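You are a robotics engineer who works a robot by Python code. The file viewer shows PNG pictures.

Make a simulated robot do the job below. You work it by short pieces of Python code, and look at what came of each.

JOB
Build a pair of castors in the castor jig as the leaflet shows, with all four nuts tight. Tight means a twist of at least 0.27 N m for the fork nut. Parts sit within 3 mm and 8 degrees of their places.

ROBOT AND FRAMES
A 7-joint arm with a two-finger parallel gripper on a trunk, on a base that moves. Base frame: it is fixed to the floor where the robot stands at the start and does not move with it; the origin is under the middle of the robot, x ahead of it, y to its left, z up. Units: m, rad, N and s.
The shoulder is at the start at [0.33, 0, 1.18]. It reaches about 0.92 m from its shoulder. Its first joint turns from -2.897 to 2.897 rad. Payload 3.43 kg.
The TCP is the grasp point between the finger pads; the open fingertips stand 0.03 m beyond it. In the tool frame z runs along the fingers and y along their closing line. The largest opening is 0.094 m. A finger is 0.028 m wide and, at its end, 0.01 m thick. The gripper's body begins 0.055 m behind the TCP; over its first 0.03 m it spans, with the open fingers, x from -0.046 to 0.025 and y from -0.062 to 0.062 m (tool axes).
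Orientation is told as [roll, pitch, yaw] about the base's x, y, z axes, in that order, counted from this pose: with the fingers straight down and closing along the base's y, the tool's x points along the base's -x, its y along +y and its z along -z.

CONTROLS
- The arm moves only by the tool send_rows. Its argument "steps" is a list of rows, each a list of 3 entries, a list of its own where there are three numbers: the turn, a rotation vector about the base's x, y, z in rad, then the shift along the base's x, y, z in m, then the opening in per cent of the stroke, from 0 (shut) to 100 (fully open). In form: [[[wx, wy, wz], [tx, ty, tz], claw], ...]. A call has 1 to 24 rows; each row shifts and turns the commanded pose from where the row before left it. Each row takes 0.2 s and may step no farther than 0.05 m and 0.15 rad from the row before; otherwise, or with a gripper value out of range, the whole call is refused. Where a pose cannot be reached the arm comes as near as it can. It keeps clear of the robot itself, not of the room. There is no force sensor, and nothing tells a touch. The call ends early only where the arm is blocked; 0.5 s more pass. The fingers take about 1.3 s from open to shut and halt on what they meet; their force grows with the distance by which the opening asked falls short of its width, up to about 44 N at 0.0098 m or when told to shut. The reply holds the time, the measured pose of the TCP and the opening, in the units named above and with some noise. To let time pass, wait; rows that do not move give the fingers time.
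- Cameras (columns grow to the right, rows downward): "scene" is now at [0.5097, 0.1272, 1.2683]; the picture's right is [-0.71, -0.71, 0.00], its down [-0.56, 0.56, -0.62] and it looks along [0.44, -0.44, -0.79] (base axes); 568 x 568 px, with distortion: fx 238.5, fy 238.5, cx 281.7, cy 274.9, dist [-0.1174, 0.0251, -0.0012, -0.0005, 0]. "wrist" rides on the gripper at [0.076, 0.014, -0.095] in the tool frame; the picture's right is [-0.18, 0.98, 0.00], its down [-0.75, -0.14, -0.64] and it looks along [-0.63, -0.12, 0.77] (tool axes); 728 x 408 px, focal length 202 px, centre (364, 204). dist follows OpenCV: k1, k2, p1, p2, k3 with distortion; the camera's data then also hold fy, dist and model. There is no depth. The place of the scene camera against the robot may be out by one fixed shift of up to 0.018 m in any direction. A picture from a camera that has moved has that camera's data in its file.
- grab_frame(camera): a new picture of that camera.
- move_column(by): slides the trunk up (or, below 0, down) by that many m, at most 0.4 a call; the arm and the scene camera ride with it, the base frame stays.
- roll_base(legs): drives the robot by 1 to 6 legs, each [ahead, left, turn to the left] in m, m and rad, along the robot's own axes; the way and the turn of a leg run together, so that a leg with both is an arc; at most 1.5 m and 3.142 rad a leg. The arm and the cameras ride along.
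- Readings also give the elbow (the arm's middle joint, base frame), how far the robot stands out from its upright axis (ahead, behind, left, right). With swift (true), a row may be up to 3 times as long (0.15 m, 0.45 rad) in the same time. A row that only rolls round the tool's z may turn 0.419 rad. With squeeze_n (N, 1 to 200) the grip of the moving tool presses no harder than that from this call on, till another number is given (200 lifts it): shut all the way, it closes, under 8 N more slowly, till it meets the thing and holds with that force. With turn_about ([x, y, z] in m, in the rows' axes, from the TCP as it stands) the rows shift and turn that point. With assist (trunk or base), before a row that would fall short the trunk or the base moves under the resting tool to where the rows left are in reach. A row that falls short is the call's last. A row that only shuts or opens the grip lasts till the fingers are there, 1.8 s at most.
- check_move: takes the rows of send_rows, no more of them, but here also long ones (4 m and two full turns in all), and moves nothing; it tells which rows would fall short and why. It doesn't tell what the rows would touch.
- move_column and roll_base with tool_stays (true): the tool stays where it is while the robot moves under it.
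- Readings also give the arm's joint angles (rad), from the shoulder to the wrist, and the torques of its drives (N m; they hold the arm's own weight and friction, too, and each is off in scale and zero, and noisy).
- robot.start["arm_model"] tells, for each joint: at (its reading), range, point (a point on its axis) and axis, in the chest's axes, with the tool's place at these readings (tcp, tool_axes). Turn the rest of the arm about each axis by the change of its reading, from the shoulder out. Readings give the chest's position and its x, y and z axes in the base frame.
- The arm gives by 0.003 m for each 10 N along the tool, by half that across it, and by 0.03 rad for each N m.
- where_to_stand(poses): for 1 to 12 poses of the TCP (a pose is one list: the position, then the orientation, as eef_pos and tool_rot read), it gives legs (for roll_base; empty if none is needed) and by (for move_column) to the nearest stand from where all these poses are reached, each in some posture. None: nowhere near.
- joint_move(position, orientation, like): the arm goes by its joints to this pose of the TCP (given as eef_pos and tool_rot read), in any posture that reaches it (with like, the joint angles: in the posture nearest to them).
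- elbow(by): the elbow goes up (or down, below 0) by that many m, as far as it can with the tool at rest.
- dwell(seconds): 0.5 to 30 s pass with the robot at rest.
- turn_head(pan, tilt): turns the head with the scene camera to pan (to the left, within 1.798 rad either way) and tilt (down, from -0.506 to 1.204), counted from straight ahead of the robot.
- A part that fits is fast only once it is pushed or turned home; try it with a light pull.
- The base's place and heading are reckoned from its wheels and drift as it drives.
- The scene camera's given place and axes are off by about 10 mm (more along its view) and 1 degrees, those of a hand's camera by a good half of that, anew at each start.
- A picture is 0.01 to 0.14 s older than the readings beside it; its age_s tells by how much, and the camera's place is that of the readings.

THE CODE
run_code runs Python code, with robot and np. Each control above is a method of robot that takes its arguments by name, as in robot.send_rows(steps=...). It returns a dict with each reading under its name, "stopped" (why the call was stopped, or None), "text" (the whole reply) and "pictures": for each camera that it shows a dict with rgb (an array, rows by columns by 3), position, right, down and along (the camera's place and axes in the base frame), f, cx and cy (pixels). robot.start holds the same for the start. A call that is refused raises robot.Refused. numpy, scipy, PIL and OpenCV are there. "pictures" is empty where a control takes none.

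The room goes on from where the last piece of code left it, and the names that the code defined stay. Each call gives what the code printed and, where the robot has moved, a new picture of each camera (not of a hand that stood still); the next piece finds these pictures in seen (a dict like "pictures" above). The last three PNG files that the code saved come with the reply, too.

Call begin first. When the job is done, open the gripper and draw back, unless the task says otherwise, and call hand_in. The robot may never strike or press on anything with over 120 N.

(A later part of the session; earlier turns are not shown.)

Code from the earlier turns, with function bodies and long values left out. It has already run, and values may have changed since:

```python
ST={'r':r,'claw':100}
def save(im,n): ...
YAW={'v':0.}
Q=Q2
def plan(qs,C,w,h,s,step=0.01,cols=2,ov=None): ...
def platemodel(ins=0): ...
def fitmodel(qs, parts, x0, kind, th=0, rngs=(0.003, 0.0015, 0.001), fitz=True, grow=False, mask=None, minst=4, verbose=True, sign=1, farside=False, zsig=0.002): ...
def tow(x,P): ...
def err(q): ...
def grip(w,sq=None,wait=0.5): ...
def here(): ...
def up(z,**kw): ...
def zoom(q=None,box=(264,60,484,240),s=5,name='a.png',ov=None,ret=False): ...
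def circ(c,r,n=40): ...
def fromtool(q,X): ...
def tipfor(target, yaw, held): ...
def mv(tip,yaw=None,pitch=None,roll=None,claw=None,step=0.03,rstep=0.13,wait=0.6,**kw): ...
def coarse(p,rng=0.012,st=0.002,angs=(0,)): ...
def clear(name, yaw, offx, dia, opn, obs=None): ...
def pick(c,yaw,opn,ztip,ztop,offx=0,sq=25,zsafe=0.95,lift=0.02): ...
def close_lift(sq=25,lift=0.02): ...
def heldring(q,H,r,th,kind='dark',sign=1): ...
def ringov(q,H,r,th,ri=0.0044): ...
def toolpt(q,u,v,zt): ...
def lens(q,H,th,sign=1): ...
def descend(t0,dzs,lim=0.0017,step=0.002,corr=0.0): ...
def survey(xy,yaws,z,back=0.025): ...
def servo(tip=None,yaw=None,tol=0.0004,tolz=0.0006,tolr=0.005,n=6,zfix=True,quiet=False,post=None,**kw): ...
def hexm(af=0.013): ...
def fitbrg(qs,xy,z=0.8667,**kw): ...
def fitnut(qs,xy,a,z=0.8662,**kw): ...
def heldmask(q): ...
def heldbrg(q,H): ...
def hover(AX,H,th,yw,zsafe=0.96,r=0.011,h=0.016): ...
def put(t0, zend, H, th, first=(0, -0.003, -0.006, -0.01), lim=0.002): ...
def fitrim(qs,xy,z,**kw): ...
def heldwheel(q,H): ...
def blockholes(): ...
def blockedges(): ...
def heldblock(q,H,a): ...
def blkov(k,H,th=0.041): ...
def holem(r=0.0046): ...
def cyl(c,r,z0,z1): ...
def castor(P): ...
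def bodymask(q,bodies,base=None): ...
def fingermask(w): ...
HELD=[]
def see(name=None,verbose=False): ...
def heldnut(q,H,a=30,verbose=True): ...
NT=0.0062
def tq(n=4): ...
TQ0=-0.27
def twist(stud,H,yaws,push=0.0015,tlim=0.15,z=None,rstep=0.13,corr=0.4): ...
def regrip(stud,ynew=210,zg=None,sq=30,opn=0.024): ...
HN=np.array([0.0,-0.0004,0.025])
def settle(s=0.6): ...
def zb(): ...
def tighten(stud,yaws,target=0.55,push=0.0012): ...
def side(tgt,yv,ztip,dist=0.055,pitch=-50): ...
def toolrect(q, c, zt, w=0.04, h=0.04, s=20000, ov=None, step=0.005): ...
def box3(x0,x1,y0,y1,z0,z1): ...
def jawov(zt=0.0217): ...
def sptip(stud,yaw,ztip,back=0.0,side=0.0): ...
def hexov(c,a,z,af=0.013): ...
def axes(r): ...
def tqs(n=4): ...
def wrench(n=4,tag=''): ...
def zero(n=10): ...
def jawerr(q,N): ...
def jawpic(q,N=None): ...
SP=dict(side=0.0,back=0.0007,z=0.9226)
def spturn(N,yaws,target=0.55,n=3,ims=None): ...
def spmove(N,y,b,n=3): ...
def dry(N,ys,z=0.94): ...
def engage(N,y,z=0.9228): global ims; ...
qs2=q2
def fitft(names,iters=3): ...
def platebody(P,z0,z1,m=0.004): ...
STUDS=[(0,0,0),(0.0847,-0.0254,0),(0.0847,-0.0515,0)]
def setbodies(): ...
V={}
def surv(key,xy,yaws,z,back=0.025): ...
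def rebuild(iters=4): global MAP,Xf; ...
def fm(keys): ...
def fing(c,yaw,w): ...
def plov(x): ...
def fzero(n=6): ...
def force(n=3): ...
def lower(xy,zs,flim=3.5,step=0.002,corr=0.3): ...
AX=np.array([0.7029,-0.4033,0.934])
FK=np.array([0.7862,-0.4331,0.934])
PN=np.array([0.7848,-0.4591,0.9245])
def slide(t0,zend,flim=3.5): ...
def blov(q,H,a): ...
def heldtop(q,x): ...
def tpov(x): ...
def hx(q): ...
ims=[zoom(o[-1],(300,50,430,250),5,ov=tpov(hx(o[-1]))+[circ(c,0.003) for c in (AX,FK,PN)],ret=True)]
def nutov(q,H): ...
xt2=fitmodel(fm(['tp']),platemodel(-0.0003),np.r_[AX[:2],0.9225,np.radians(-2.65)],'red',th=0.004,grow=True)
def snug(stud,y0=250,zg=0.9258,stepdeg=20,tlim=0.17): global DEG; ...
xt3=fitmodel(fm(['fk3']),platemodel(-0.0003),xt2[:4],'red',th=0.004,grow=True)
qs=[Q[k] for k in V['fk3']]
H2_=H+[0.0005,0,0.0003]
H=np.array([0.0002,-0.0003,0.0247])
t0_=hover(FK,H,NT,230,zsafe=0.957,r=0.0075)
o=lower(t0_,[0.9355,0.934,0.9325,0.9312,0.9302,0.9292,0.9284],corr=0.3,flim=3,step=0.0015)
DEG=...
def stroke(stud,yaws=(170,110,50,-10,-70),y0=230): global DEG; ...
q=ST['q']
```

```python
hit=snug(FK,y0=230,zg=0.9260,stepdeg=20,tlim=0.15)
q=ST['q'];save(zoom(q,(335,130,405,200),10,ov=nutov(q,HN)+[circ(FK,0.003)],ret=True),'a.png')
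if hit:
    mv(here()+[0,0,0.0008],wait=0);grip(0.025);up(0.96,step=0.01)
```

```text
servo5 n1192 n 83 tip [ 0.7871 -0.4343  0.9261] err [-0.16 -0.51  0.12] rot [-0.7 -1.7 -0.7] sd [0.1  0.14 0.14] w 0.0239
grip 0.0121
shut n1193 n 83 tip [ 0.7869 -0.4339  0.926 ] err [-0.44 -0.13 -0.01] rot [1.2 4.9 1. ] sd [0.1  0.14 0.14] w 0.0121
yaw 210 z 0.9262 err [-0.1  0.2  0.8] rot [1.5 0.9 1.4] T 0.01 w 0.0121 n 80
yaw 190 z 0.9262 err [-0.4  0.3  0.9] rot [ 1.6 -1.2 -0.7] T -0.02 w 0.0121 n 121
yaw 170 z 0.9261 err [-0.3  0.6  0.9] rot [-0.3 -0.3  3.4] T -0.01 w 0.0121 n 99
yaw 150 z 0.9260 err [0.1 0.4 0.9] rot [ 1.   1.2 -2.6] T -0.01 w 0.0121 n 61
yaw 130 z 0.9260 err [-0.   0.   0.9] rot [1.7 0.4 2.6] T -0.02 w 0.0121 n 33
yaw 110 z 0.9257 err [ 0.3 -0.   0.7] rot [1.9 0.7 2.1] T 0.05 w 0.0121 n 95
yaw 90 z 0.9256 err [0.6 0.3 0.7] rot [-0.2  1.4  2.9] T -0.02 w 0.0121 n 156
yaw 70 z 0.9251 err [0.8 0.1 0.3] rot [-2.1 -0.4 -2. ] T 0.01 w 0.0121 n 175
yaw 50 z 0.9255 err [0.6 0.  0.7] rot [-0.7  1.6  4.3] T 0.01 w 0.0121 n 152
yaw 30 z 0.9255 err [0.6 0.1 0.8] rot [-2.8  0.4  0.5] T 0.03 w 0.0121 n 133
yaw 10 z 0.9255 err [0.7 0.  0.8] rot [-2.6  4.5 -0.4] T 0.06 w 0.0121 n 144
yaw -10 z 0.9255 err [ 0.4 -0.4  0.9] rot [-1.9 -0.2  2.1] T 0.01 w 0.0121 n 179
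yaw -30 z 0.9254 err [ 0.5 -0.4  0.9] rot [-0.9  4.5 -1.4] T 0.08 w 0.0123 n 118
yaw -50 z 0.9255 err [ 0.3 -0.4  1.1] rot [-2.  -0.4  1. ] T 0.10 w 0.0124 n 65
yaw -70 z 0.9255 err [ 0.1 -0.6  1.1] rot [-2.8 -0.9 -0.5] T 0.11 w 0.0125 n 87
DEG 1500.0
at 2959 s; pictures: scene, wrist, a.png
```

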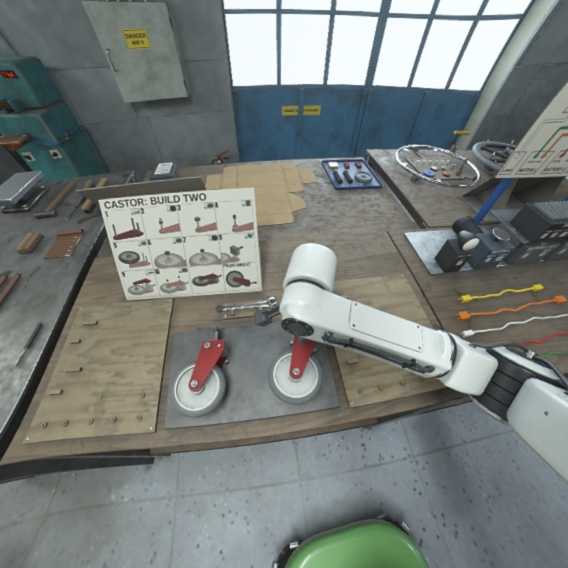

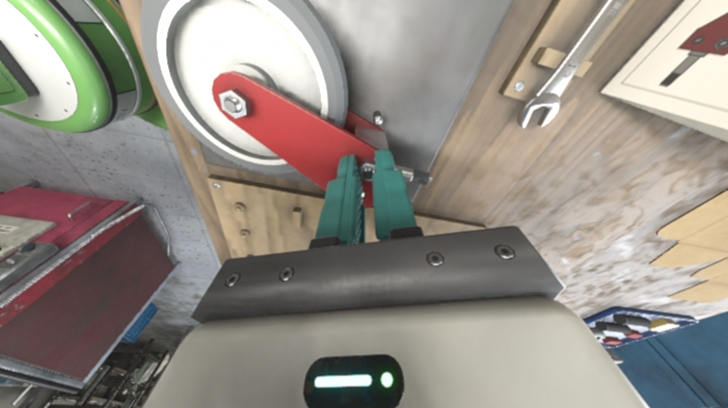

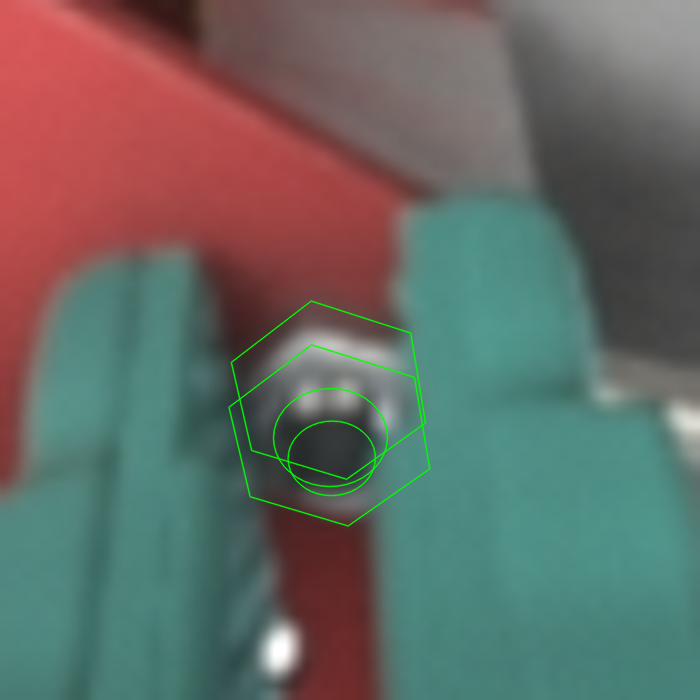

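```python
q,w=regrip(FK,176,zg=0.9257)
z=q['tip'][2]
for y in np.arange(161,-65,-15):
    t=tipfor(FK,y,HN);t[2]=z-0.0005
    mv(t,y,wait=0,rstep=0.1);T=tq(3)-TQ0;q=see();e,w=err(q)
    print('yaw %.0f z %.4f err'%(y,q['tip'][2]),np.round(e*1e3,1),'rot',np.round(w*1e3,1),'T %.2f'%T,'w',ST['r']['gripper_width'],'n',q['n'])
    if T>0.22 or ST['r']['gripper_width']>0.0130: break
mv(here()+[0,0,0.0008],wait=0);grip(0.025);up(0.957,step=0.01,wait=0)
V['nt']=[q['name'] for q in survey((0.755,-0.42),[150,90,30,-30],0.957,back=0.015)]
qs=[Q[k] for k in V['nt']]
save(np.vstack([plan(qs,[*c[:2],0.930],0.024,0.024,14000,0.005,cols=4) for c in (AX,FK)]),'a.png')
```

```text
servo3 n1212 n 111 tip [ 0.7866 -0.434   0.9256] err [-0.38 -0.09 -0.14] rot [ 0.5  0.2 -2.2] sd [0.09 0.15 0.08] w 0.0231
grip 0.0122
shut n1213 n 115 tip [ 0.7873 -0.4338  0.9255] err [ 0.36  0.06 -0.18] rot [ 1.   1.8 -2.8] sd [0.09 0.15 0.08] w 0.0122
yaw 161 z 0.9255 err [ 0.1 -0.1  0.5] rot [ 5.2 -3.6  4.3] T 0.11 w 0.0128 n 82
yaw 146 z 0.9256 err [-0.4  0.4  0.6] rot [2.8 3.2 5.2] T 0.08 w 0.0138 n 55
grip 0.0247
 n1216 n 47 tip [ 0.7406 -0.4117  0.9583] err [-1.45  0.78  1.3 ] rot [ 4.2  1.7 -2. ] sd [0.14 0.21 0.17] w 0.0247
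 n1217 n 118 tip [ 0.7556 -0.404   0.957 ] err [ 0.57  0.98 -0.03] rot [2.5 1.3 0.4] sd [0.14 0.18 0.25] w 0.0247
 n1218 n 128 tip [ 0.7674 -0.4123  0.9574] err [-0.64  0.18  0.42] rot [ 1.3 -1.6  1.2] sd [0.1  0.14 0.09] w 0.0247
 n1219 n 108 tip [ 0.7677 -0.4279  0.9573] err [-0.32 -0.38  0.35] rot [0.5 2.9 3.3] sd [0.12 0.14 0.11] w 0.0247
at 2995 s; pictures: scene, wrist, a.png
```

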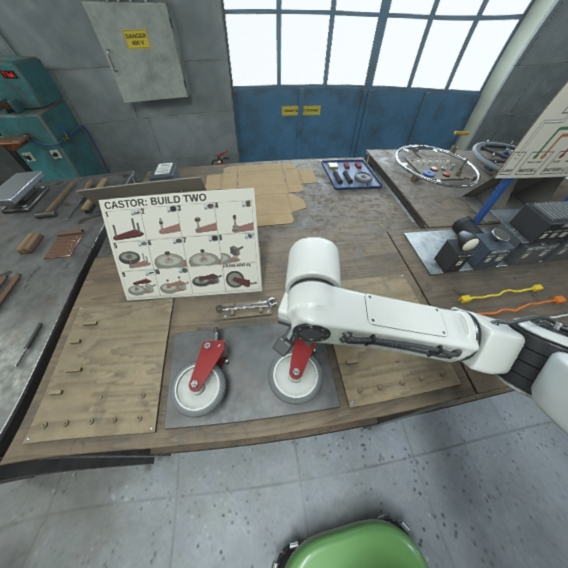

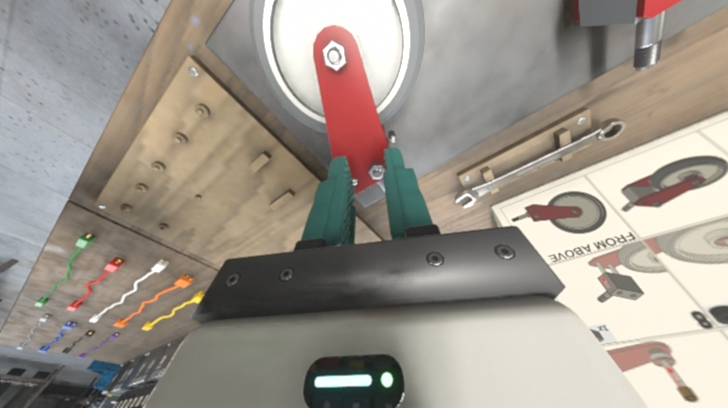

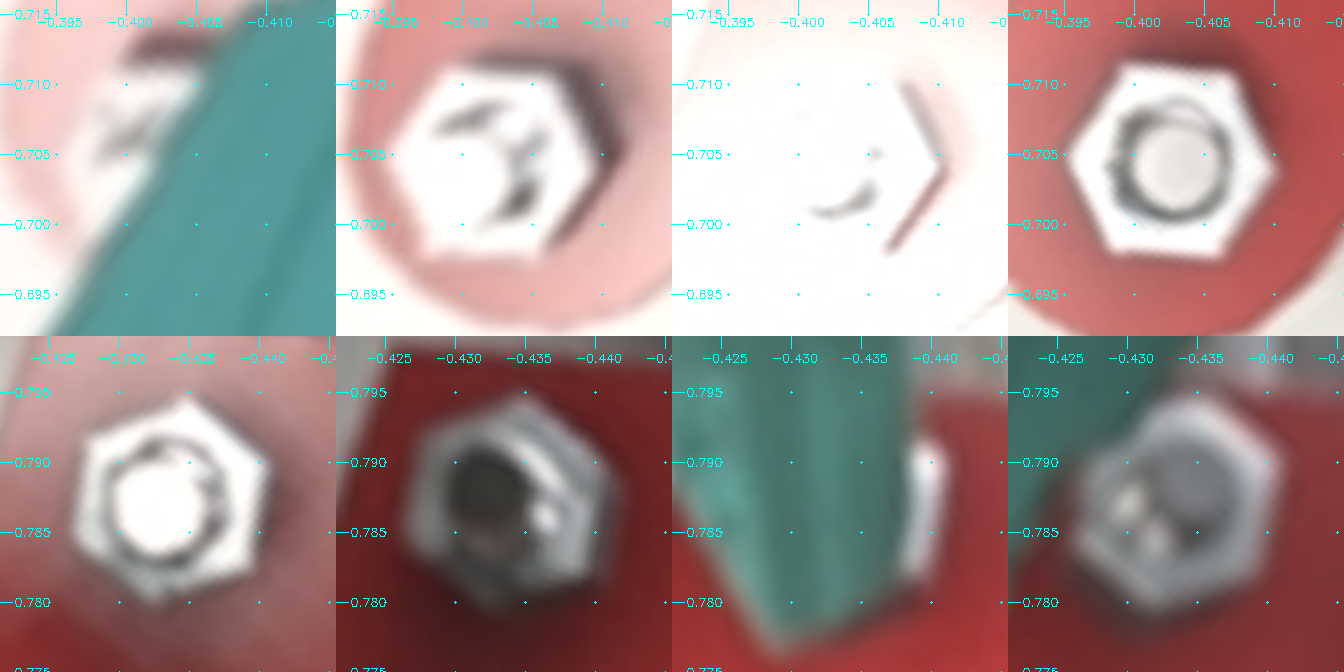

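```python
grip(0.028,sq=200)
up(0.975,wait=0);mv([0.90,-0.40,0.975],86.6,wait=0)
GSP=np.array([0.9259,-0.3243])
qa=servo([*GSP,0.94],86.6,n=3,tolr=0.007,step=0.015)
qb=servo([*GSP,0.90],86.6,n=4,tolr=0.007,step=0.01)
qr=dict(qs2)
ov=[fromtool(qb,np.c_[jawov()[:,:2],np.full(5,0.0217+qb['tip'][2]-0.8667)])]+fing(qb['tip'],86.6,0.028)
save(np.hstack([plan([k],[0.925,-0.345,0.874],0.13,0.06,8000,0.01,cols=1,ov=ov) for k in (qb,)]),'a.png')
print(ST['r']['elbow'],ST['r']['joint angles'])
```

```text
grip 0.0276
servo2 n1222 n 37 tip [ 0.9262 -0.3248  0.9405] err [ 0.26 -0.46  0.47] rot [-1.1  1.5 -1.5] sd [0.16 0.16 0.18] w 0.0276
servo1 n1224 n 33 tip [ 0.9257 -0.3241  0.9001] err [-0.18  0.22  0.05] rot [-1.4  2.  -1.2] sd [0.16 0.16 0.18] w 0.0276
[0.697, -0.5527, 1.2368] [0.227, 1.222, -1.77, 1.271, 1.283, -1.292, -0.391]
at 3008 s; pictures: scene, wrist, a.png
```

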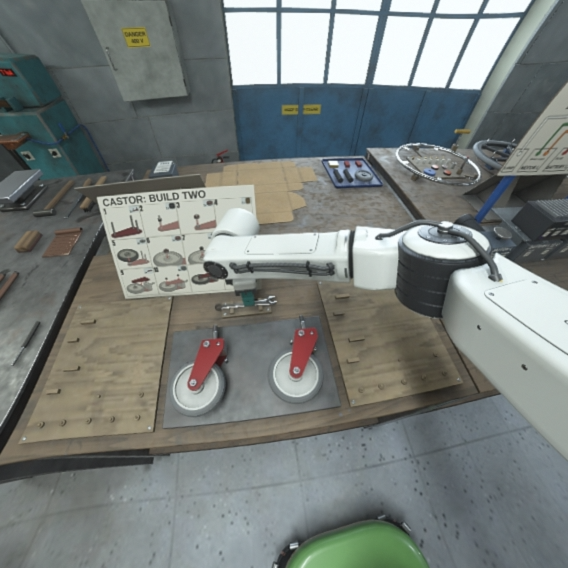

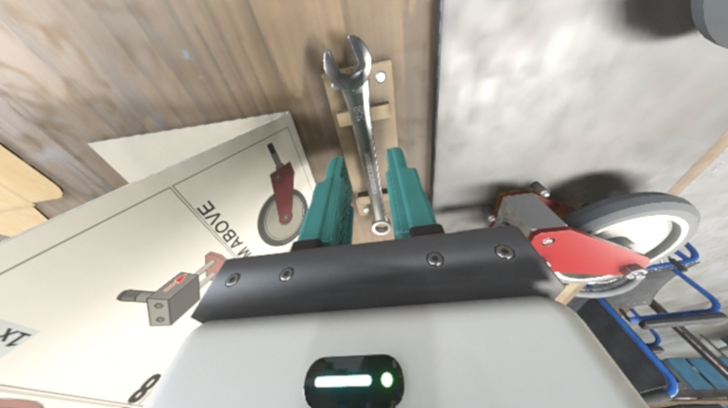

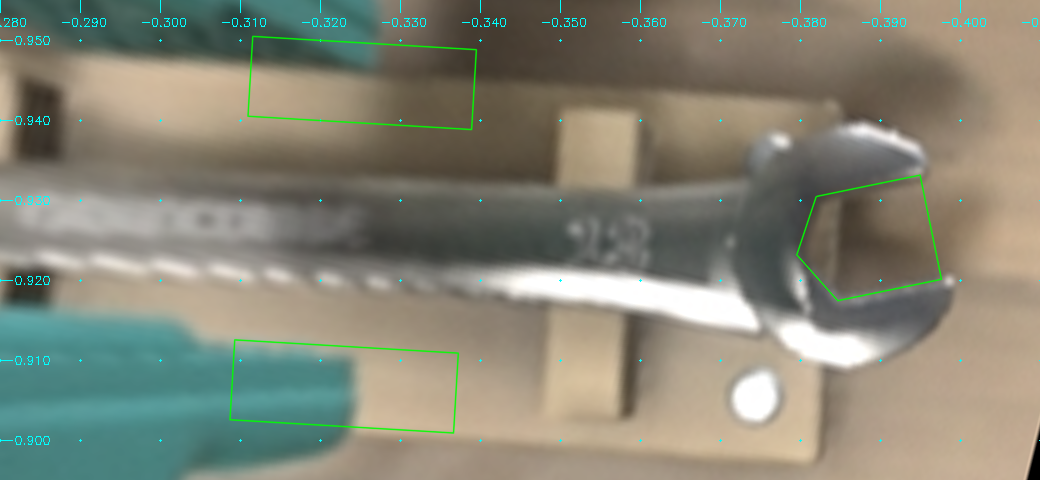

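```python
GSP=np.array([0.9259,-0.3245])
q=servo([*GSP,0.879],86.6,n=3,tolr=0.008,step=0.006)
mv([*GSP,0.868],step=0.004)
q0=servo([*GSP,0.8667],86.6,n=3,tolr=0.008,tol=0.0006,step=0.002)
q1,q2=close_lift(200,0.02);qsb1=q1
HELD[:]=[box3(0.045,0.078,-0.02,0.016,0.02,0.029),box3(-0.11,0.05,-0.012,0.012,0.02,0.029)]
save(np.hstack([toolrect(k,(0.062,0),0.0217,s=15000,ov=[jawov()]) for k in (qs2,q1,q2)]),'a.png')
```

```text
servo2 n1227 n 30 tip [ 0.9258 -0.3243  0.8796] err [-0.13  0.22  0.65] rot [-1.9  2.3 -2. ] sd [0.16 0.17 0.18] w 0.0276
servo2 n1230 n 28 tip [ 0.9257 -0.3239  0.8667] err [-0.2   0.56  0.03] rot [-1.8  2.  -1.7] sd [0.15 0.17 0.17] w 0.0276
grip 0.0133
shut n1231 n 31 tip [ 0.9259 -0.3239  0.8663] err [-0.02  0.63 -0.41] rot [-2.4  2.1 -1.7] sd [0.14 0.17 0.15] w 0.0133
lifted n1232 n 35 tip [ 0.9262 -0.3242  0.8868] err [0.33 0.31 0.11] rot [-2.2  2.5 -1.4] sd [0.16 0.16 0.18] w 0.0133
at 3021 s; pictures: scene, wrist, a.png
```

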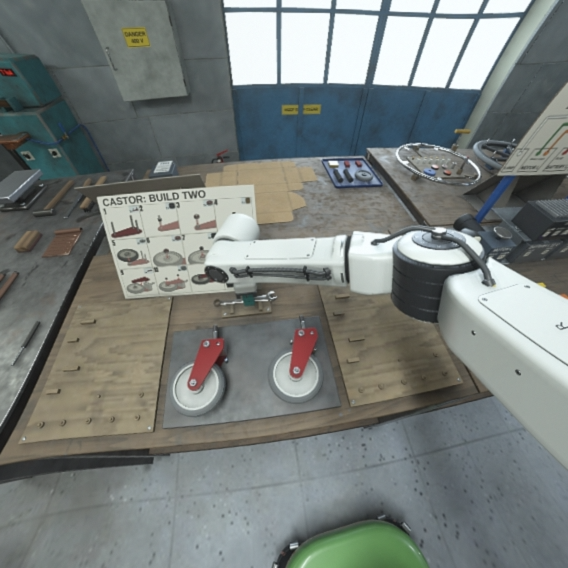

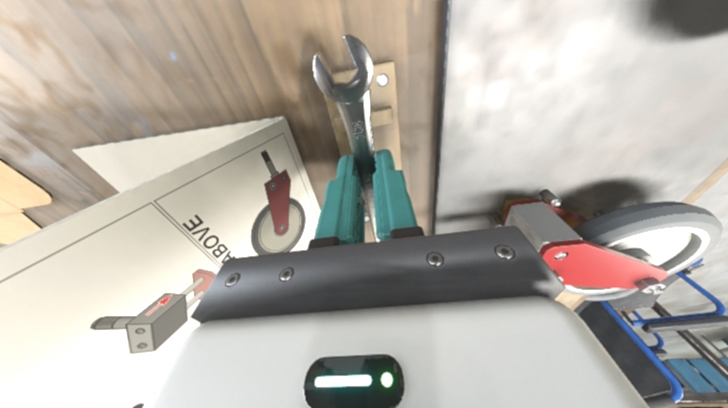

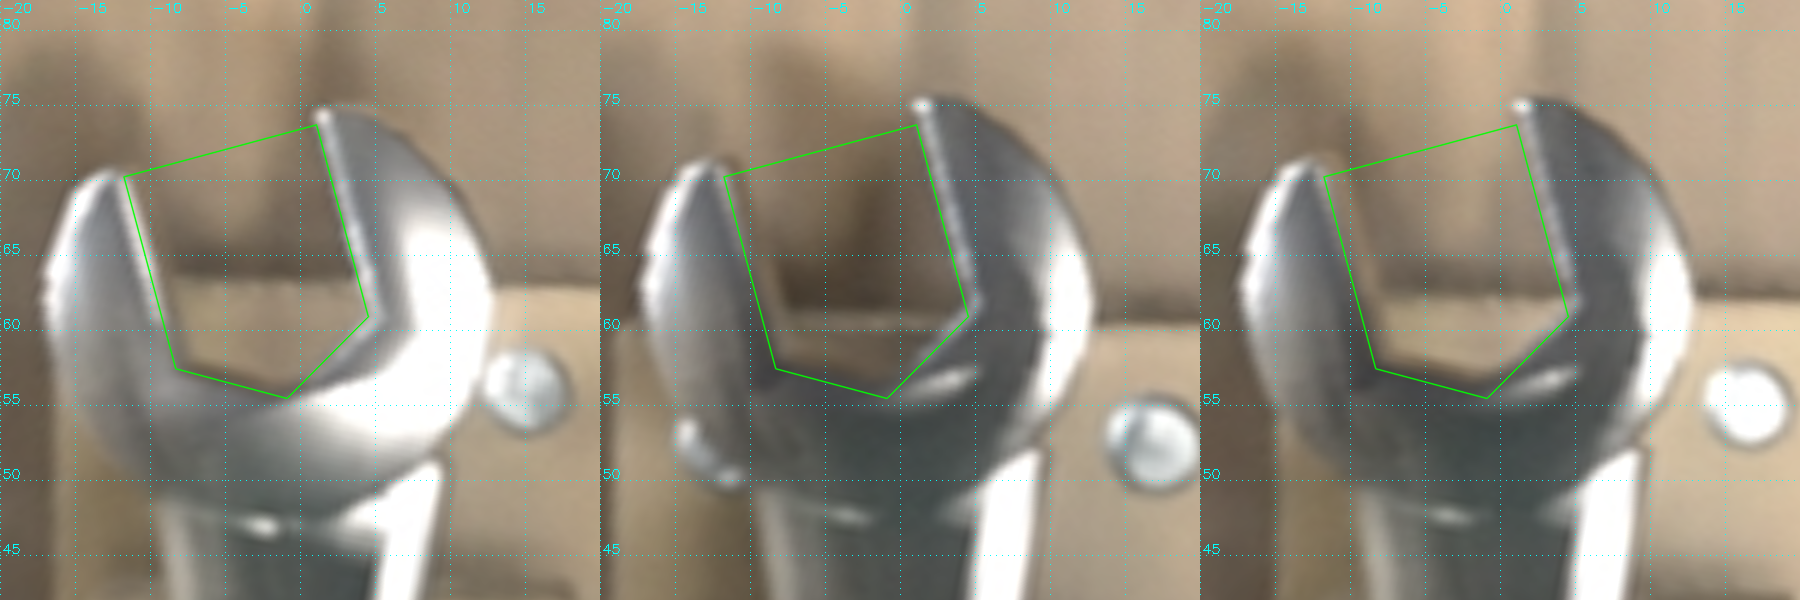

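```python
HS=np.array([0.0637,-0.0029,0.0243])
up(0.96,step=0.015,wait=0)
NF=np.array([0.7873,-0.4337,0.930])
mv(sptip(NF,33,0.96,0.016),33)
q=servo(sptip(NF,33,0.94,0.016),33,tolr=0.007)
x=fitnut([q],NF[:2],19,z=0.930,fitz=False);x=fitnut([q],x[:2],np.degrees(x[3]),z=0.930,fitz=False)
save(np.hstack([zoom(q,box=(290,0,400,110),s=6,ret=True),plan([q],NF,0.033,0.033,20000,0.005,cols=1,ov=[hexov(x,np.degrees(x[3]),0.93)])]),'b.png')
NF[:2]=x[:2];yf=np.degrees(x[3])+13.6;print(NF,yf)
dry(NF,[yf-k for k in (0,15,30,45,60,75,90)])
ok=engage(NF,yf,0.9224)
save(np.hstack(ims[:1]+ims[-3:]),'a.png')
```

```text
servo1 n1234 n 146 tip [ 0.8496 -0.3845  0.9395] err [-0.26  0.13 -0.5 ] rot [-0.9 -2.5 -3.7] sd [0.11 0.13 0.11] w 0.0133
fit [ 0.7873 -0.4335  0.93  ] ang 21.16 grow 0.15 n 65 med 0.10 parts [0.01, 0.1, -0.12, 0.08, 0.1, 0.02, -0.41]
fit [ 0.7872 -0.4335  0.93  ] ang 21.34 grow 0.15 n 66 med 0.10 parts [0.01, 0.09, -0.11, 0.1, 0.17, 0.02, -0.4]
[ 0.7872 -0.4335  0.93  ] 34.93827013873096
[[ 1.48 17.14 10.5   4.2  -0.94 -0.32 -0.32]
 [ 1.16 17.15 10.51  4.44 -1.   -0.32 -0.24]
 [ 1.5  16.86 10.22  4.41 -0.97 -0.26 -0.26]
 [ 1.51 16.82 10.19  4.84 -0.98 -0.33 -0.3 ]
 [ 1.35 16.34  9.93  5.07 -1.   -0.3  -0.28]
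 [ 1.31 15.6   9.55  5.19 -0.93 -0.26 -0.29]
 [ 1.32 14.8   9.69  5.59 -0.94 -0.31 -0.24]]
servo2 n1237 n 162 tip [ 0.8508 -0.3809  0.9305] err [ 0.77 -0.87  0.48] rot [-1.4 -0.7  3.8] sd [0.1  0.12 0.11] w 0.0133
servo4 n1242 n 161 tip [ 0.8498 -0.3804  0.922 ] err [-0.19 -0.33 -0.44] rot [-1.1 -0.5  3.7] sd [0.1  0.11 0.1 ] w 0.0133
zero [-0.02  0.63 -0.25 -0.06  0.01 -0.03  0.01]
 yaw 35 Fu -0.0 Fn -0.3 Fz -0.8 T -0.01(+-0.03) t7 -0.03 w 0.0133 jaw [14.26  0.27] z 0.9218
 yaw 35 Fu 0.0 Fn -0.3 Fz -0.6 T -0.02(+-0.03) t7 -0.05 w 0.0133 jaw [11.68  0.29] z 0.9225
 yaw 35 Fu -0.1 Fn 0.6 Fz -0.3 T -0.02(+-0.03) t7 0.03 w 0.0133 jaw [9.71 0.14] z 0.9220
 yaw 35 Fu 0.5 Fn 1.0 Fz -0.1 T 0.02(+-0.03) t7 0.08 w 0.0133 jaw [ 8.3  -0.02] z 0.9224
 yaw 35 Fu 0.0 Fn -0.1 Fz -0.5 T 0.00(+-0.03) t7 -0.01 w 0.0133 jaw [5.75 0.13] z 0.9231
 yaw 35 Fu 0.3 Fn 0.7 Fz -0.2 T -0.01(+-0.03) t7 0.03 w 0.0133 jaw [4.11 0.02] z 0.9222
 yaw 35 Fu 0.1 Fn 1.1 Fz -0.3 T 0.01(+-0.03) t7 0.08 w 0.0133 jaw [2.55 0.  ] z 0.9227
 yaw 35 Fu 0.1 Fn -0.9 Fz -0.9 T 0.01(+-0.03) t7 -0.05 w 0.0133 jaw [1.72 0.2 ] z 0.9230
 yaw 35 Fu 0.5 Fn -1.7 Fz -1.1 T 0.03(+-0.03) t7 -0.08 w 0.0133 jaw [1.08 0.46] z 0.9226
at 3087 s; pictures: scene, wrist, b.png, a.png
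```

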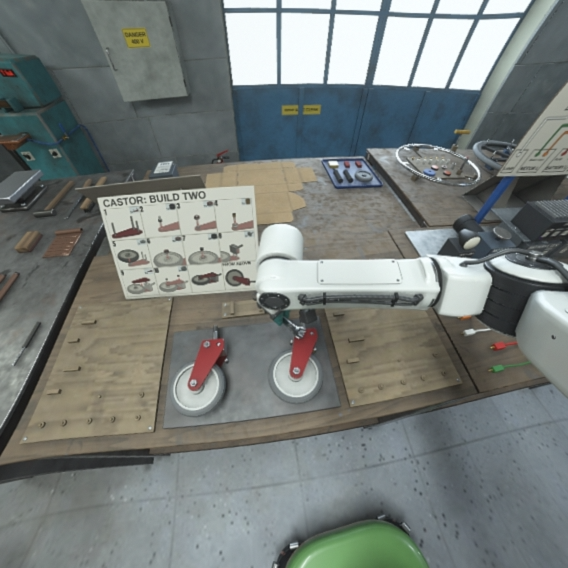

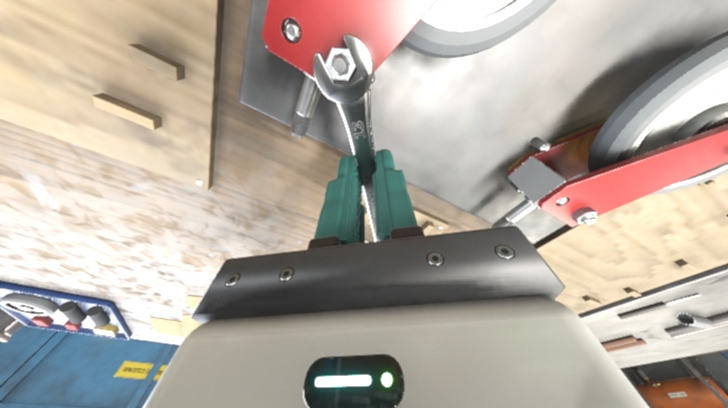

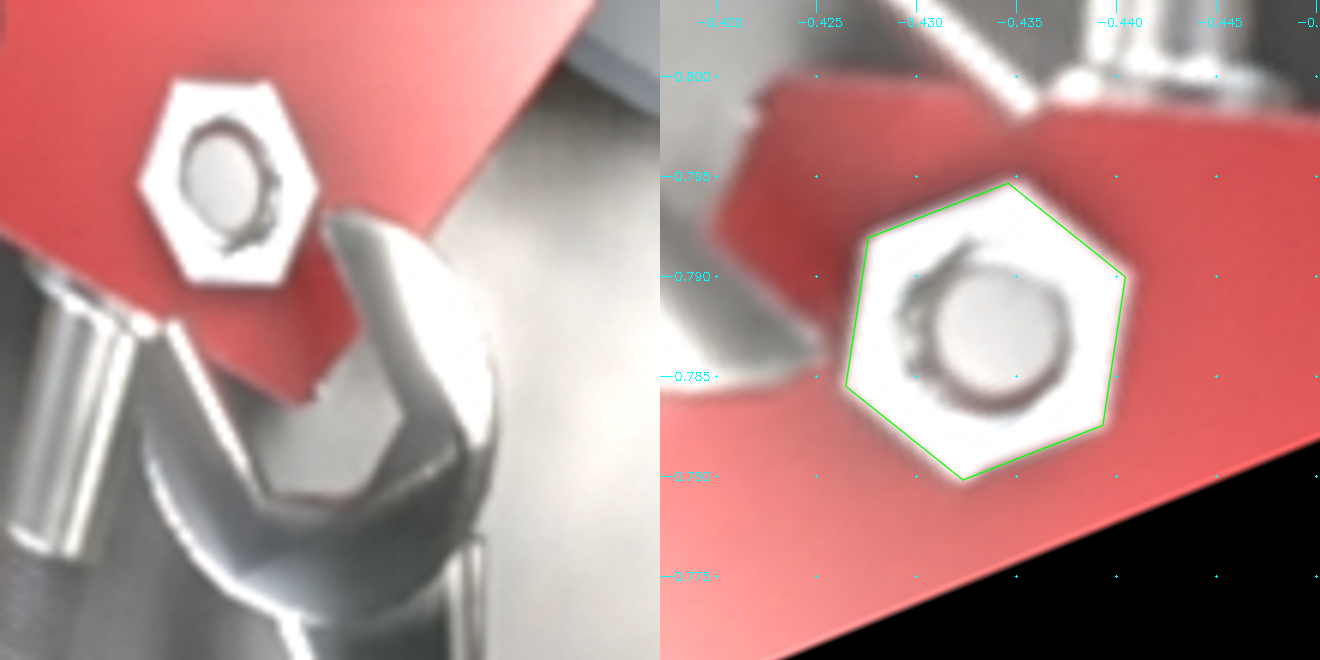

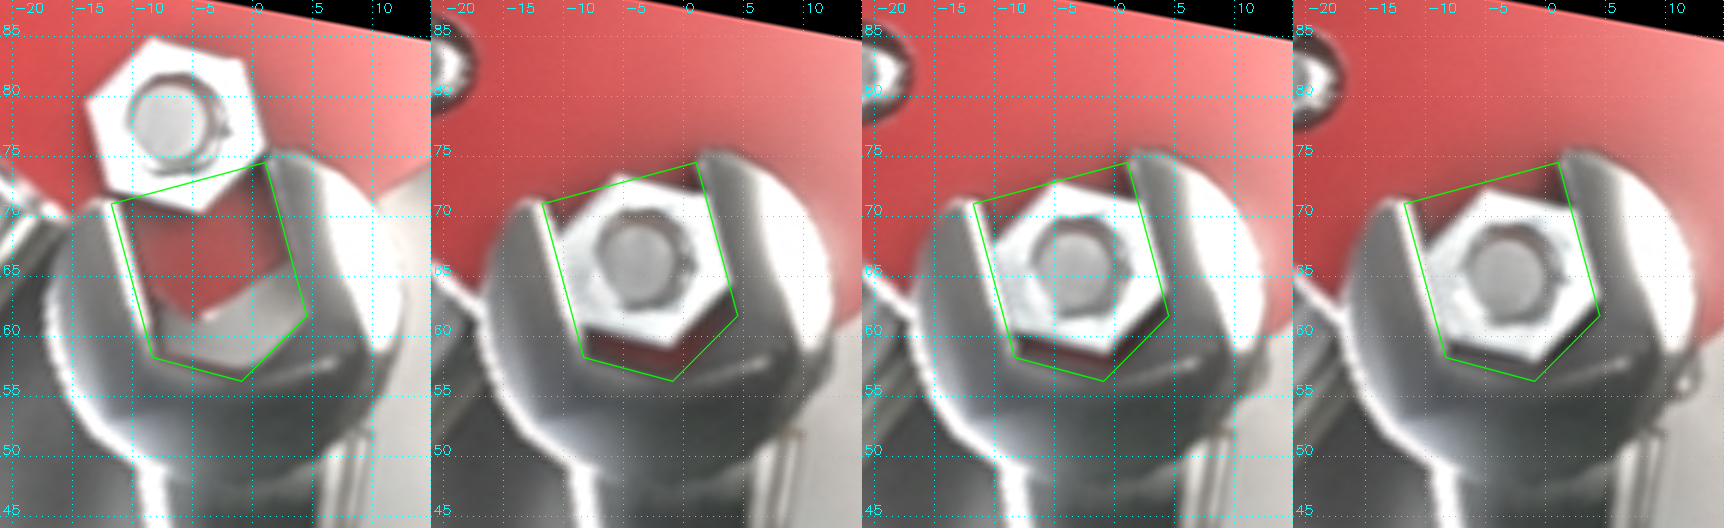

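```python
def sptight(N,ymin,target=0.58):
    T=0
    while YAW['v']>ymin:
        o=spturn(N,[YAW['v']-(1.5 if T>0.39 else 3)],target=target,n=4,ims=ims);T=o['T']
        if T>target or abs(o['Fn'])>6 or abs(o['Fu'])>5: break
    return o
ims=[];o=sptight(NF,-52)
save(np.hstack(ims[:1]+ims[-3:]),'a.png')
```

```text
yaw 32 Fu 1.7 Fn -0.9 Fz -0.7 T 0.21(+-0.03) t7 0.14 w 0.0133 jaw [0.42 0.48] z 0.9224 rot 1.7 side 0.02
 yaw 29 Fu 1.7 Fn -0.2 Fz -0.5 T 0.17(+-0.03) t7 0.14 w 0.0133 jaw [0.54 0.36] z 0.9228 rot 4.7 side -0.08
 yaw 26 Fu 1.8 Fn -0.6 Fz 0.2 T 0.16(+-0.03) t7 0.09 w 0.0133 jaw [0.84 0.27] z 0.9222 rot 4.2 side -0.11
 yaw 23 Fu -1.4 Fn -0.1 Fz 0.3 T 0.17(+-0.03) t7 0.19 w 0.0133 jaw [0.86 0.18] z 0.9223 rot 2.1 side -0.18
 yaw 20 Fu 1.2 Fn -1.1 Fz -2.0 T 0.26(+-0.03) t7 0.17 w 0.0133 jaw [0.79 0.22] z 0.9224 rot 1.3 side -0.19
 yaw 17 Fu -1.5 Fn 1.0 Fz 1.1 T 0.06(+-0.03) t7 0.14 w 0.0133 jaw [0.87 0.09] z 0.9225 rot -0.3 side -0.32
 yaw 14 Fu -3.4 Fn -0.6 Fz -1.0 T 0.22(+-0.03) t7 0.23 w 0.0133 jaw [0.96 0.15] z 0.9219 rot 4.6 side -0.20
 yaw 11 Fu -0.3 Fn -1.4 Fz -1.8 T 0.23(+-0.03) t7 0.15 w 0.0133 jaw [0.7  0.35] z 0.9226 rot 2.5 side -0.27
 yaw 8 Fu 0.8 Fn -0.6 Fz -0.5 T 0.31(+-0.03) t7 0.26 w 0.0133 jaw [0.83 0.14] z 0.9228 rot 0.5 side -0.45
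 yaw 5 Fu -1.6 Fn -1.5 Fz -0.6 T 0.25(+-0.03) t7 0.17 w 0.0133 jaw [0.82 0.28] z 0.9224 rot 3.2 side -0.52
 yaw 2 Fu 0.1 Fn -0.4 Fz -1.7 T 0.28(+-0.03) t7 0.24 w 0.0133 jaw [0.93 0.21] z 0.9226 rot 0.9 side -0.70
 yaw -1 Fu 1.0 Fn 0.9 Fz -1.5 T 0.25(+-0.03) t7 0.29 w 0.0133 jaw [0.95 0.06] z 0.9227 rot 4.6 side -0.75
 yaw -4 Fu 0.8 Fn 1.5 Fz -1.6 T 0.27(+-0.03) t7 0.36 w 0.0133 jaw [0.87 0.02] z 0.9226 rot 3.3 side -0.64
 yaw -7 Fu -0.8 Fn -0.6 Fz 0.6 T 0.32(+-0.03) t7 0.29 w 0.0133 jaw [0.93 0.08] z 0.9228 rot 4.0 side -0.46
 yaw -10 Fu 1.0 Fn -2.1 Fz -1.3 T 0.37(+-0.03) t7 0.21 w 0.0133 jaw [0.88 0.23] z 0.9228 rot -1.6 side -0.53
 yaw -13 Fu -0.6 Fn -0.8 Fz 0.3 T 0.31(+-0.03) t7 0.26 w 0.0133 jaw [0.87 0.19] z 0.9227 rot 2.9 side -0.79
 yaw -16 Fu -0.4 Fn 0.7 Fz -1.1 T 0.33(+-0.03) t7 0.37 w 0.0133 jaw [0.93 0.05] z 0.9225 rot 5.6 side -0.89
 yaw -19 Fu -0.7 Fn 0.4 Fz -1.1 T 0.32(+-0.03) t7 0.35 w 0.0133 jaw [0.96 0.04] z 0.9226 rot 5.1 side -0.81
 yaw -22 Fu -1.4 Fn 0.3 Fz -1.2 T 0.32(+-0.03) t7 0.36 w 0.0133 jaw [0.99 0.06] z 0.9226 rot 4.1 side -0.76
 yaw -25 Fu -1.3 Fn 0.1 Fz -1.0 T 0.39(+-0.03) t7 0.41 w 0.0133 jaw [ 1.   -0.09] z 0.9227 rot 6.5 side -0.73
 yaw -28 Fu -1.8 Fn -1.4 Fz 0.9 T 0.39(+-0.03) t7 0.33 w 0.0133 jaw [1.03 0.02] z 0.9227 rot 0.9 side -0.72
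 yaw -31 Fu -1.8 Fn -1.3 Fz 0.5 T 0.39(+-0.03) t7 0.34 w 0.0133 jaw [ 1.07 -0.03] z 0.9226 rot 0.7 side -0.89
 yaw -33 Fu -2.3 Fn -0.1 Fz 1.4 T 0.39(+-0.03) t7 0.41 w 0.0133 jaw [ 1.24 -0.15] z 0.9226 rot 4.3 side -1.04
 yaw -36 Fu 0.8 Fn -0.3 Fz -1.9 T 0.38(+-0.03) t7 0.35 w 0.0133 jaw [ 1.13 -0.05] z 0.9226 rot 6.2 side -1.06
 yaw -39 Fu -1.1 Fn 2.4 Fz 0.8 T 0.34(+-0.03) t7 0.51 w 0.0133 jaw [ 1.09 -0.33] z 0.9228 rot 4.0 side -1.11
 yaw -42 Fu 0.3 Fn -0.4 Fz -1.8 T 0.45(+-0.03) t7 0.42 w 0.0133 jaw [ 1.17 -0.17] z 0.9226 rot 5.8 side -0.80
 yaw -43 Fu -0.2 Fn 1.9 Fz -1.5 T 0.32(+-0.03) t7 0.44 w 0.0133 jaw [ 1.14 -0.2 ] z 0.9228 rot 0.9 side -0.85
 yaw -46 Fu -1.3 Fn -1.7 Fz -1.2 T 0.45(+-0.03) t7 0.35 w 0.0133 jaw [1.26 0.12] z 0.9227 rot 0.3 side -0.62
 yaw -48 Fu -1.9 Fn 0.3 Fz -2.7 T 0.37(+-0.03) t7 0.42 w 0.0133 jaw [1.17 0.  ] z 0.9227 rot 4.4 side -0.83
 yaw -51 Fu -1.3 Fn -1.2 Fz -1.9 T 0.47(+-0.03) t7 0.40 w 0.0133 jaw [1.19 0.09] z 0.9227 rot 4.6 side -0.79
 yaw -52 Fu -1.6 Fn -1.9 Fz -1.4 T 0.45(+-0.03) t7 0.35 w 0.0133 jaw [1.31 0.1 ] z 0.9225 rot 0.2 side -0.95
at 3172 s; pictures: scene, wrist, a.png
```

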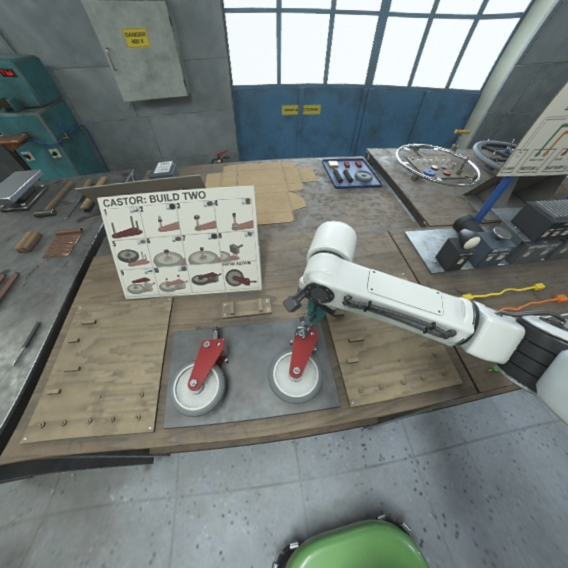

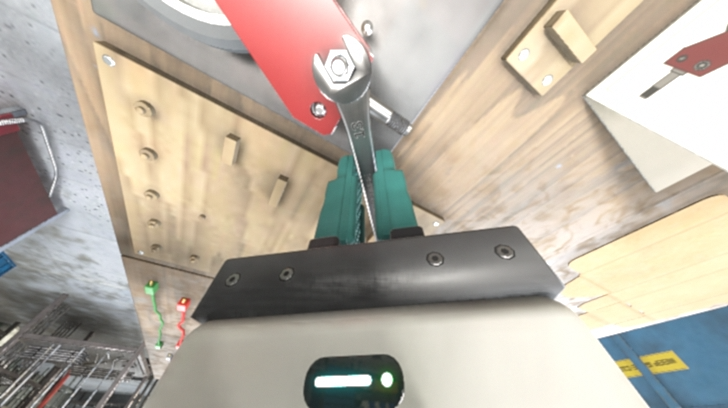

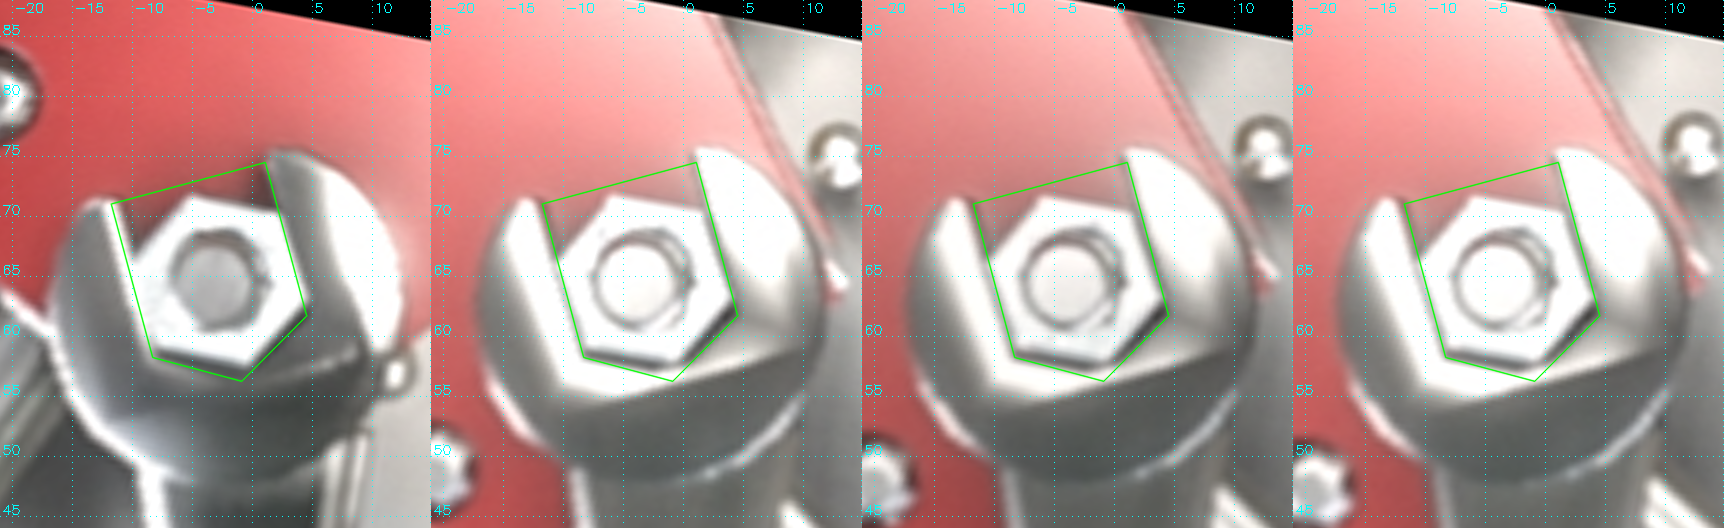

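```python
ims=[]
for k in range(18):
    o=spturn(NF,[YAW['v']-1.5],target=0.58,n=4,ims=ims)
    if o['T']>0.58 or abs(o['Fn'])>6 or abs(o['Fu'])>5: break
save(np.hstack(ims[:1]+ims[-3:]),'a.png')
```

```text
yaw -54 Fu -0.8 Fn -0.4 Fz 0.5 T 0.44(+-0.03) t7 0.45 w 0.0133 jaw [ 1.2  -0.17] z 0.9226 rot 1.8 side -1.19
 yaw -55 Fu -1.6 Fn -1.7 Fz 0.4 T 0.43(+-0.03) t7 0.35 w 0.0133 jaw [ 1.28 -0.15] z 0.9226 rot -0.0 side -1.23
 yaw -57 Fu 0.4 Fn -0.3 Fz -1.4 T 0.44(+-0.03) t7 0.42 w 0.0133 jaw [ 1.29 -0.29] z 0.9225 rot 5.4 side -1.44
 yaw -58 Fu -0.4 Fn 1.6 Fz 1.0 T 0.45(+-0.03) t7 0.55 w 0.0133 jaw [ 1.23 -0.4 ] z 0.9226 rot 5.6 side -1.48
 yaw -60 Fu 0.1 Fn -0.2 Fz 0.5 T 0.76(+-0.03) t7 0.75 w 0.0131 jaw [ 1.25 -0.63] z 0.9226 rot 10.4 side -1.29
at 3184 s; pictures: scene, wrist, a.png
```

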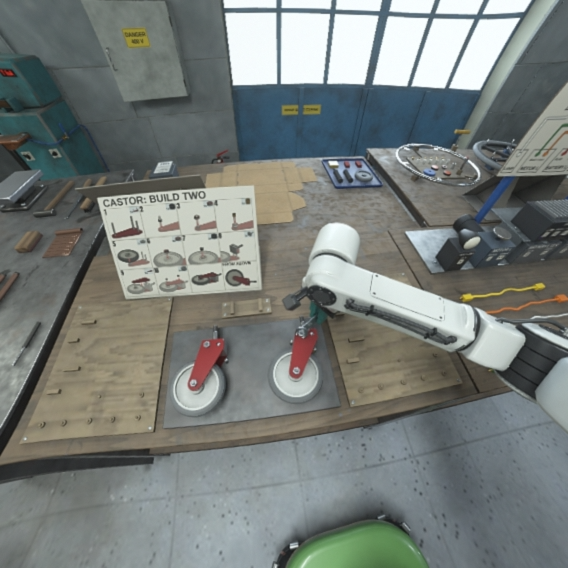

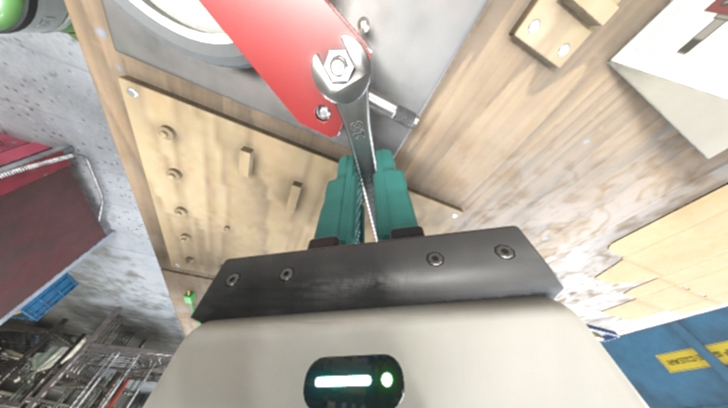

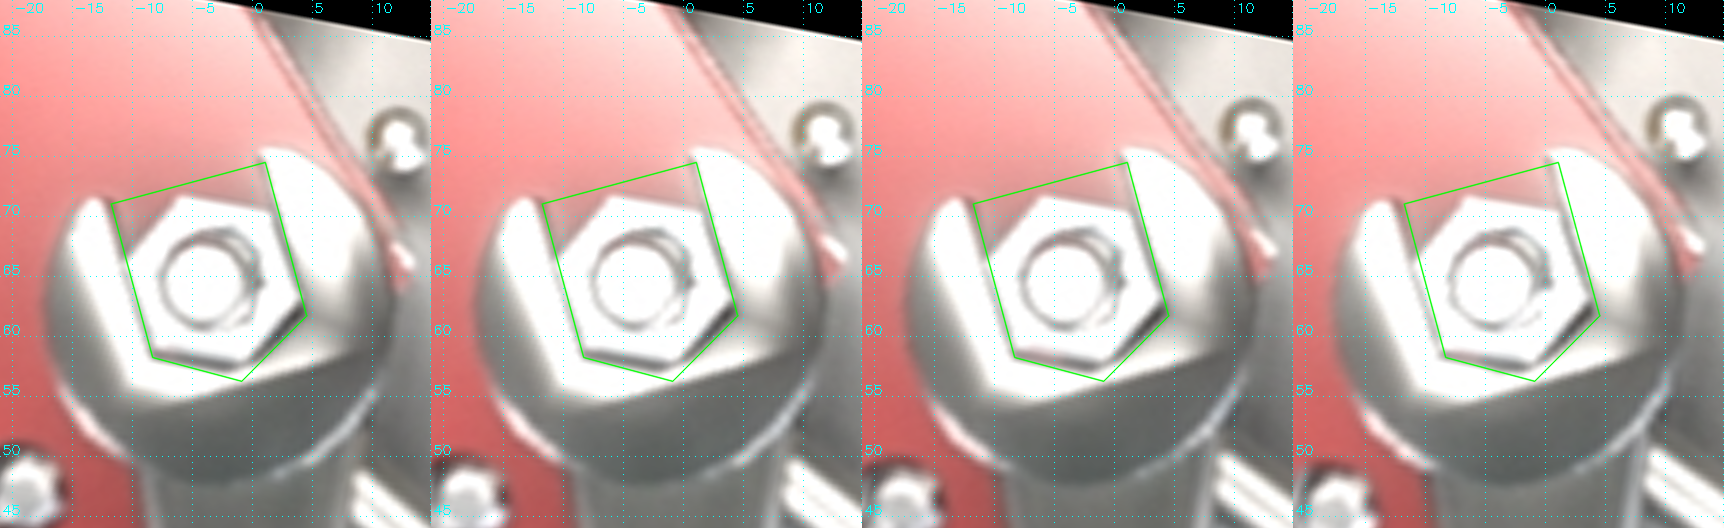

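```python
def disengage(N,dy=5.5,side=-0.0004):
    global ims
    ims=[];y=YAW['v'];SP['side']=(SP['side']+side)/2;o=spmove(N,y+dy/2,0.001,n=2)
    SP['side']=side;o=spmove(N,y+dy,0.001);SP['side']+=np.clip(0.6*0.00025*o['Fn'],-0.0005,0.0005);SP['z']+=0.0005
    for b in (0.002,0.005,0.009,0.014,0.02):
        o=spmove(N,y+dy,b,n=2);SP['side']+=np.clip(0.6*0.00025*o['Fn'],-0.0005,0.0005)
        if abs(o['Fu'])>3: return False
    up(0.955,step=0.01);return True
ok=disengage(NF);save(np.hstack(ims[1:3]+ims[-2:]),'a.png')
if ok:
    NA=np.array([0.7045,-0.4027,0.9305])
    for y in (0,60): mv(sptip(NA,y,0.96,0.016),y,wait=0)
    mv(sptip(NA,130,0.96,0.016),130)
    q=servo(sptip(NA,130,0.94,0.016),130,tolr=0.007)
    x=fitnut([q],NA[:2],-3,z=0.9305,fitz=False);x=fitnut([q],x[:2],np.degrees(x[3]),z=0.9305,fitz=False)
    save(np.hstack([zoom(q,box=(290,0,400,110),s=6,ret=True),plan([q],NA,0.033,0.033,20000,0.005,cols=1,ov=[hexov(x,np.degrees(x[3]),0.93)])]),'b.png')
```

```text
yaw -57 Fu 0.0 Fn 2.6 Fz 0.1 T -0.03(+-0.04) t7 0.14 w 0.0134 jaw [ 1.32 -0.26] z 0.9231
 yaw -54 Fu 0.3 Fn 0.3 Fz -0.6 T -0.06(+-0.03) t7 -0.04 w 0.0134 jaw [2.25 0.05] z 0.9229
 yaw -54 Fu 0.2 Fn 1.0 Fz -0.4 T -0.01(+-0.04) t7 0.06 w 0.0134 jaw [ 3.25 -0.03] z 0.9233
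 yaw -54 Fu 0.3 Fn -0.4 Fz -0.8 T 0.02(+-0.04) t7 -0.00 w 0.0134 jaw [5.78 0.41] z 0.9231
 yaw -54 Fu -0.3 Fn -0.8 Fz -0.3 T 0.01(+-0.04) t7 -0.04 w 0.0134 jaw [9.81 0.4 ] z 0.9235
 yaw -54 Fu -0.1 Fn -0.5 Fz -0.6 T -0.02(+-0.04) t7 -0.05 w 0.0134 jaw [13.95  0.35] z 0.9236
 yaw -54 Fu 0.0 Fn 0.1 Fz 0.4 T 0.02(+-0.04) t7 0.03 w 0.0134 jaw [20.22 -0.12] z 0.9237
servo5 n1300 n 48 tip [ 0.6491 -0.3462  0.9394] err [ 0.85  0.45 -0.57] rot [ 3.6 -0.1 -2. ] sd [0.21 0.23 0.34] w 0.0134
fit [ 0.7045 -0.4026  0.9305] ang -4.33 grow -0.04 n 76 med 0.15 parts [-0.01, 0.09, -0.01, -0.01, 0.09, 0.19, -0.36]
fit [ 0.7045 -0.4026  0.9305] ang -4.54 grow -0.05 n 76 med 0.15 parts [-0.01, 0.08, -0.02, -0.01, 0.1, 0.2, -0.36]
at 3213 s; pictures: scene, wrist, a.png, b.png
```

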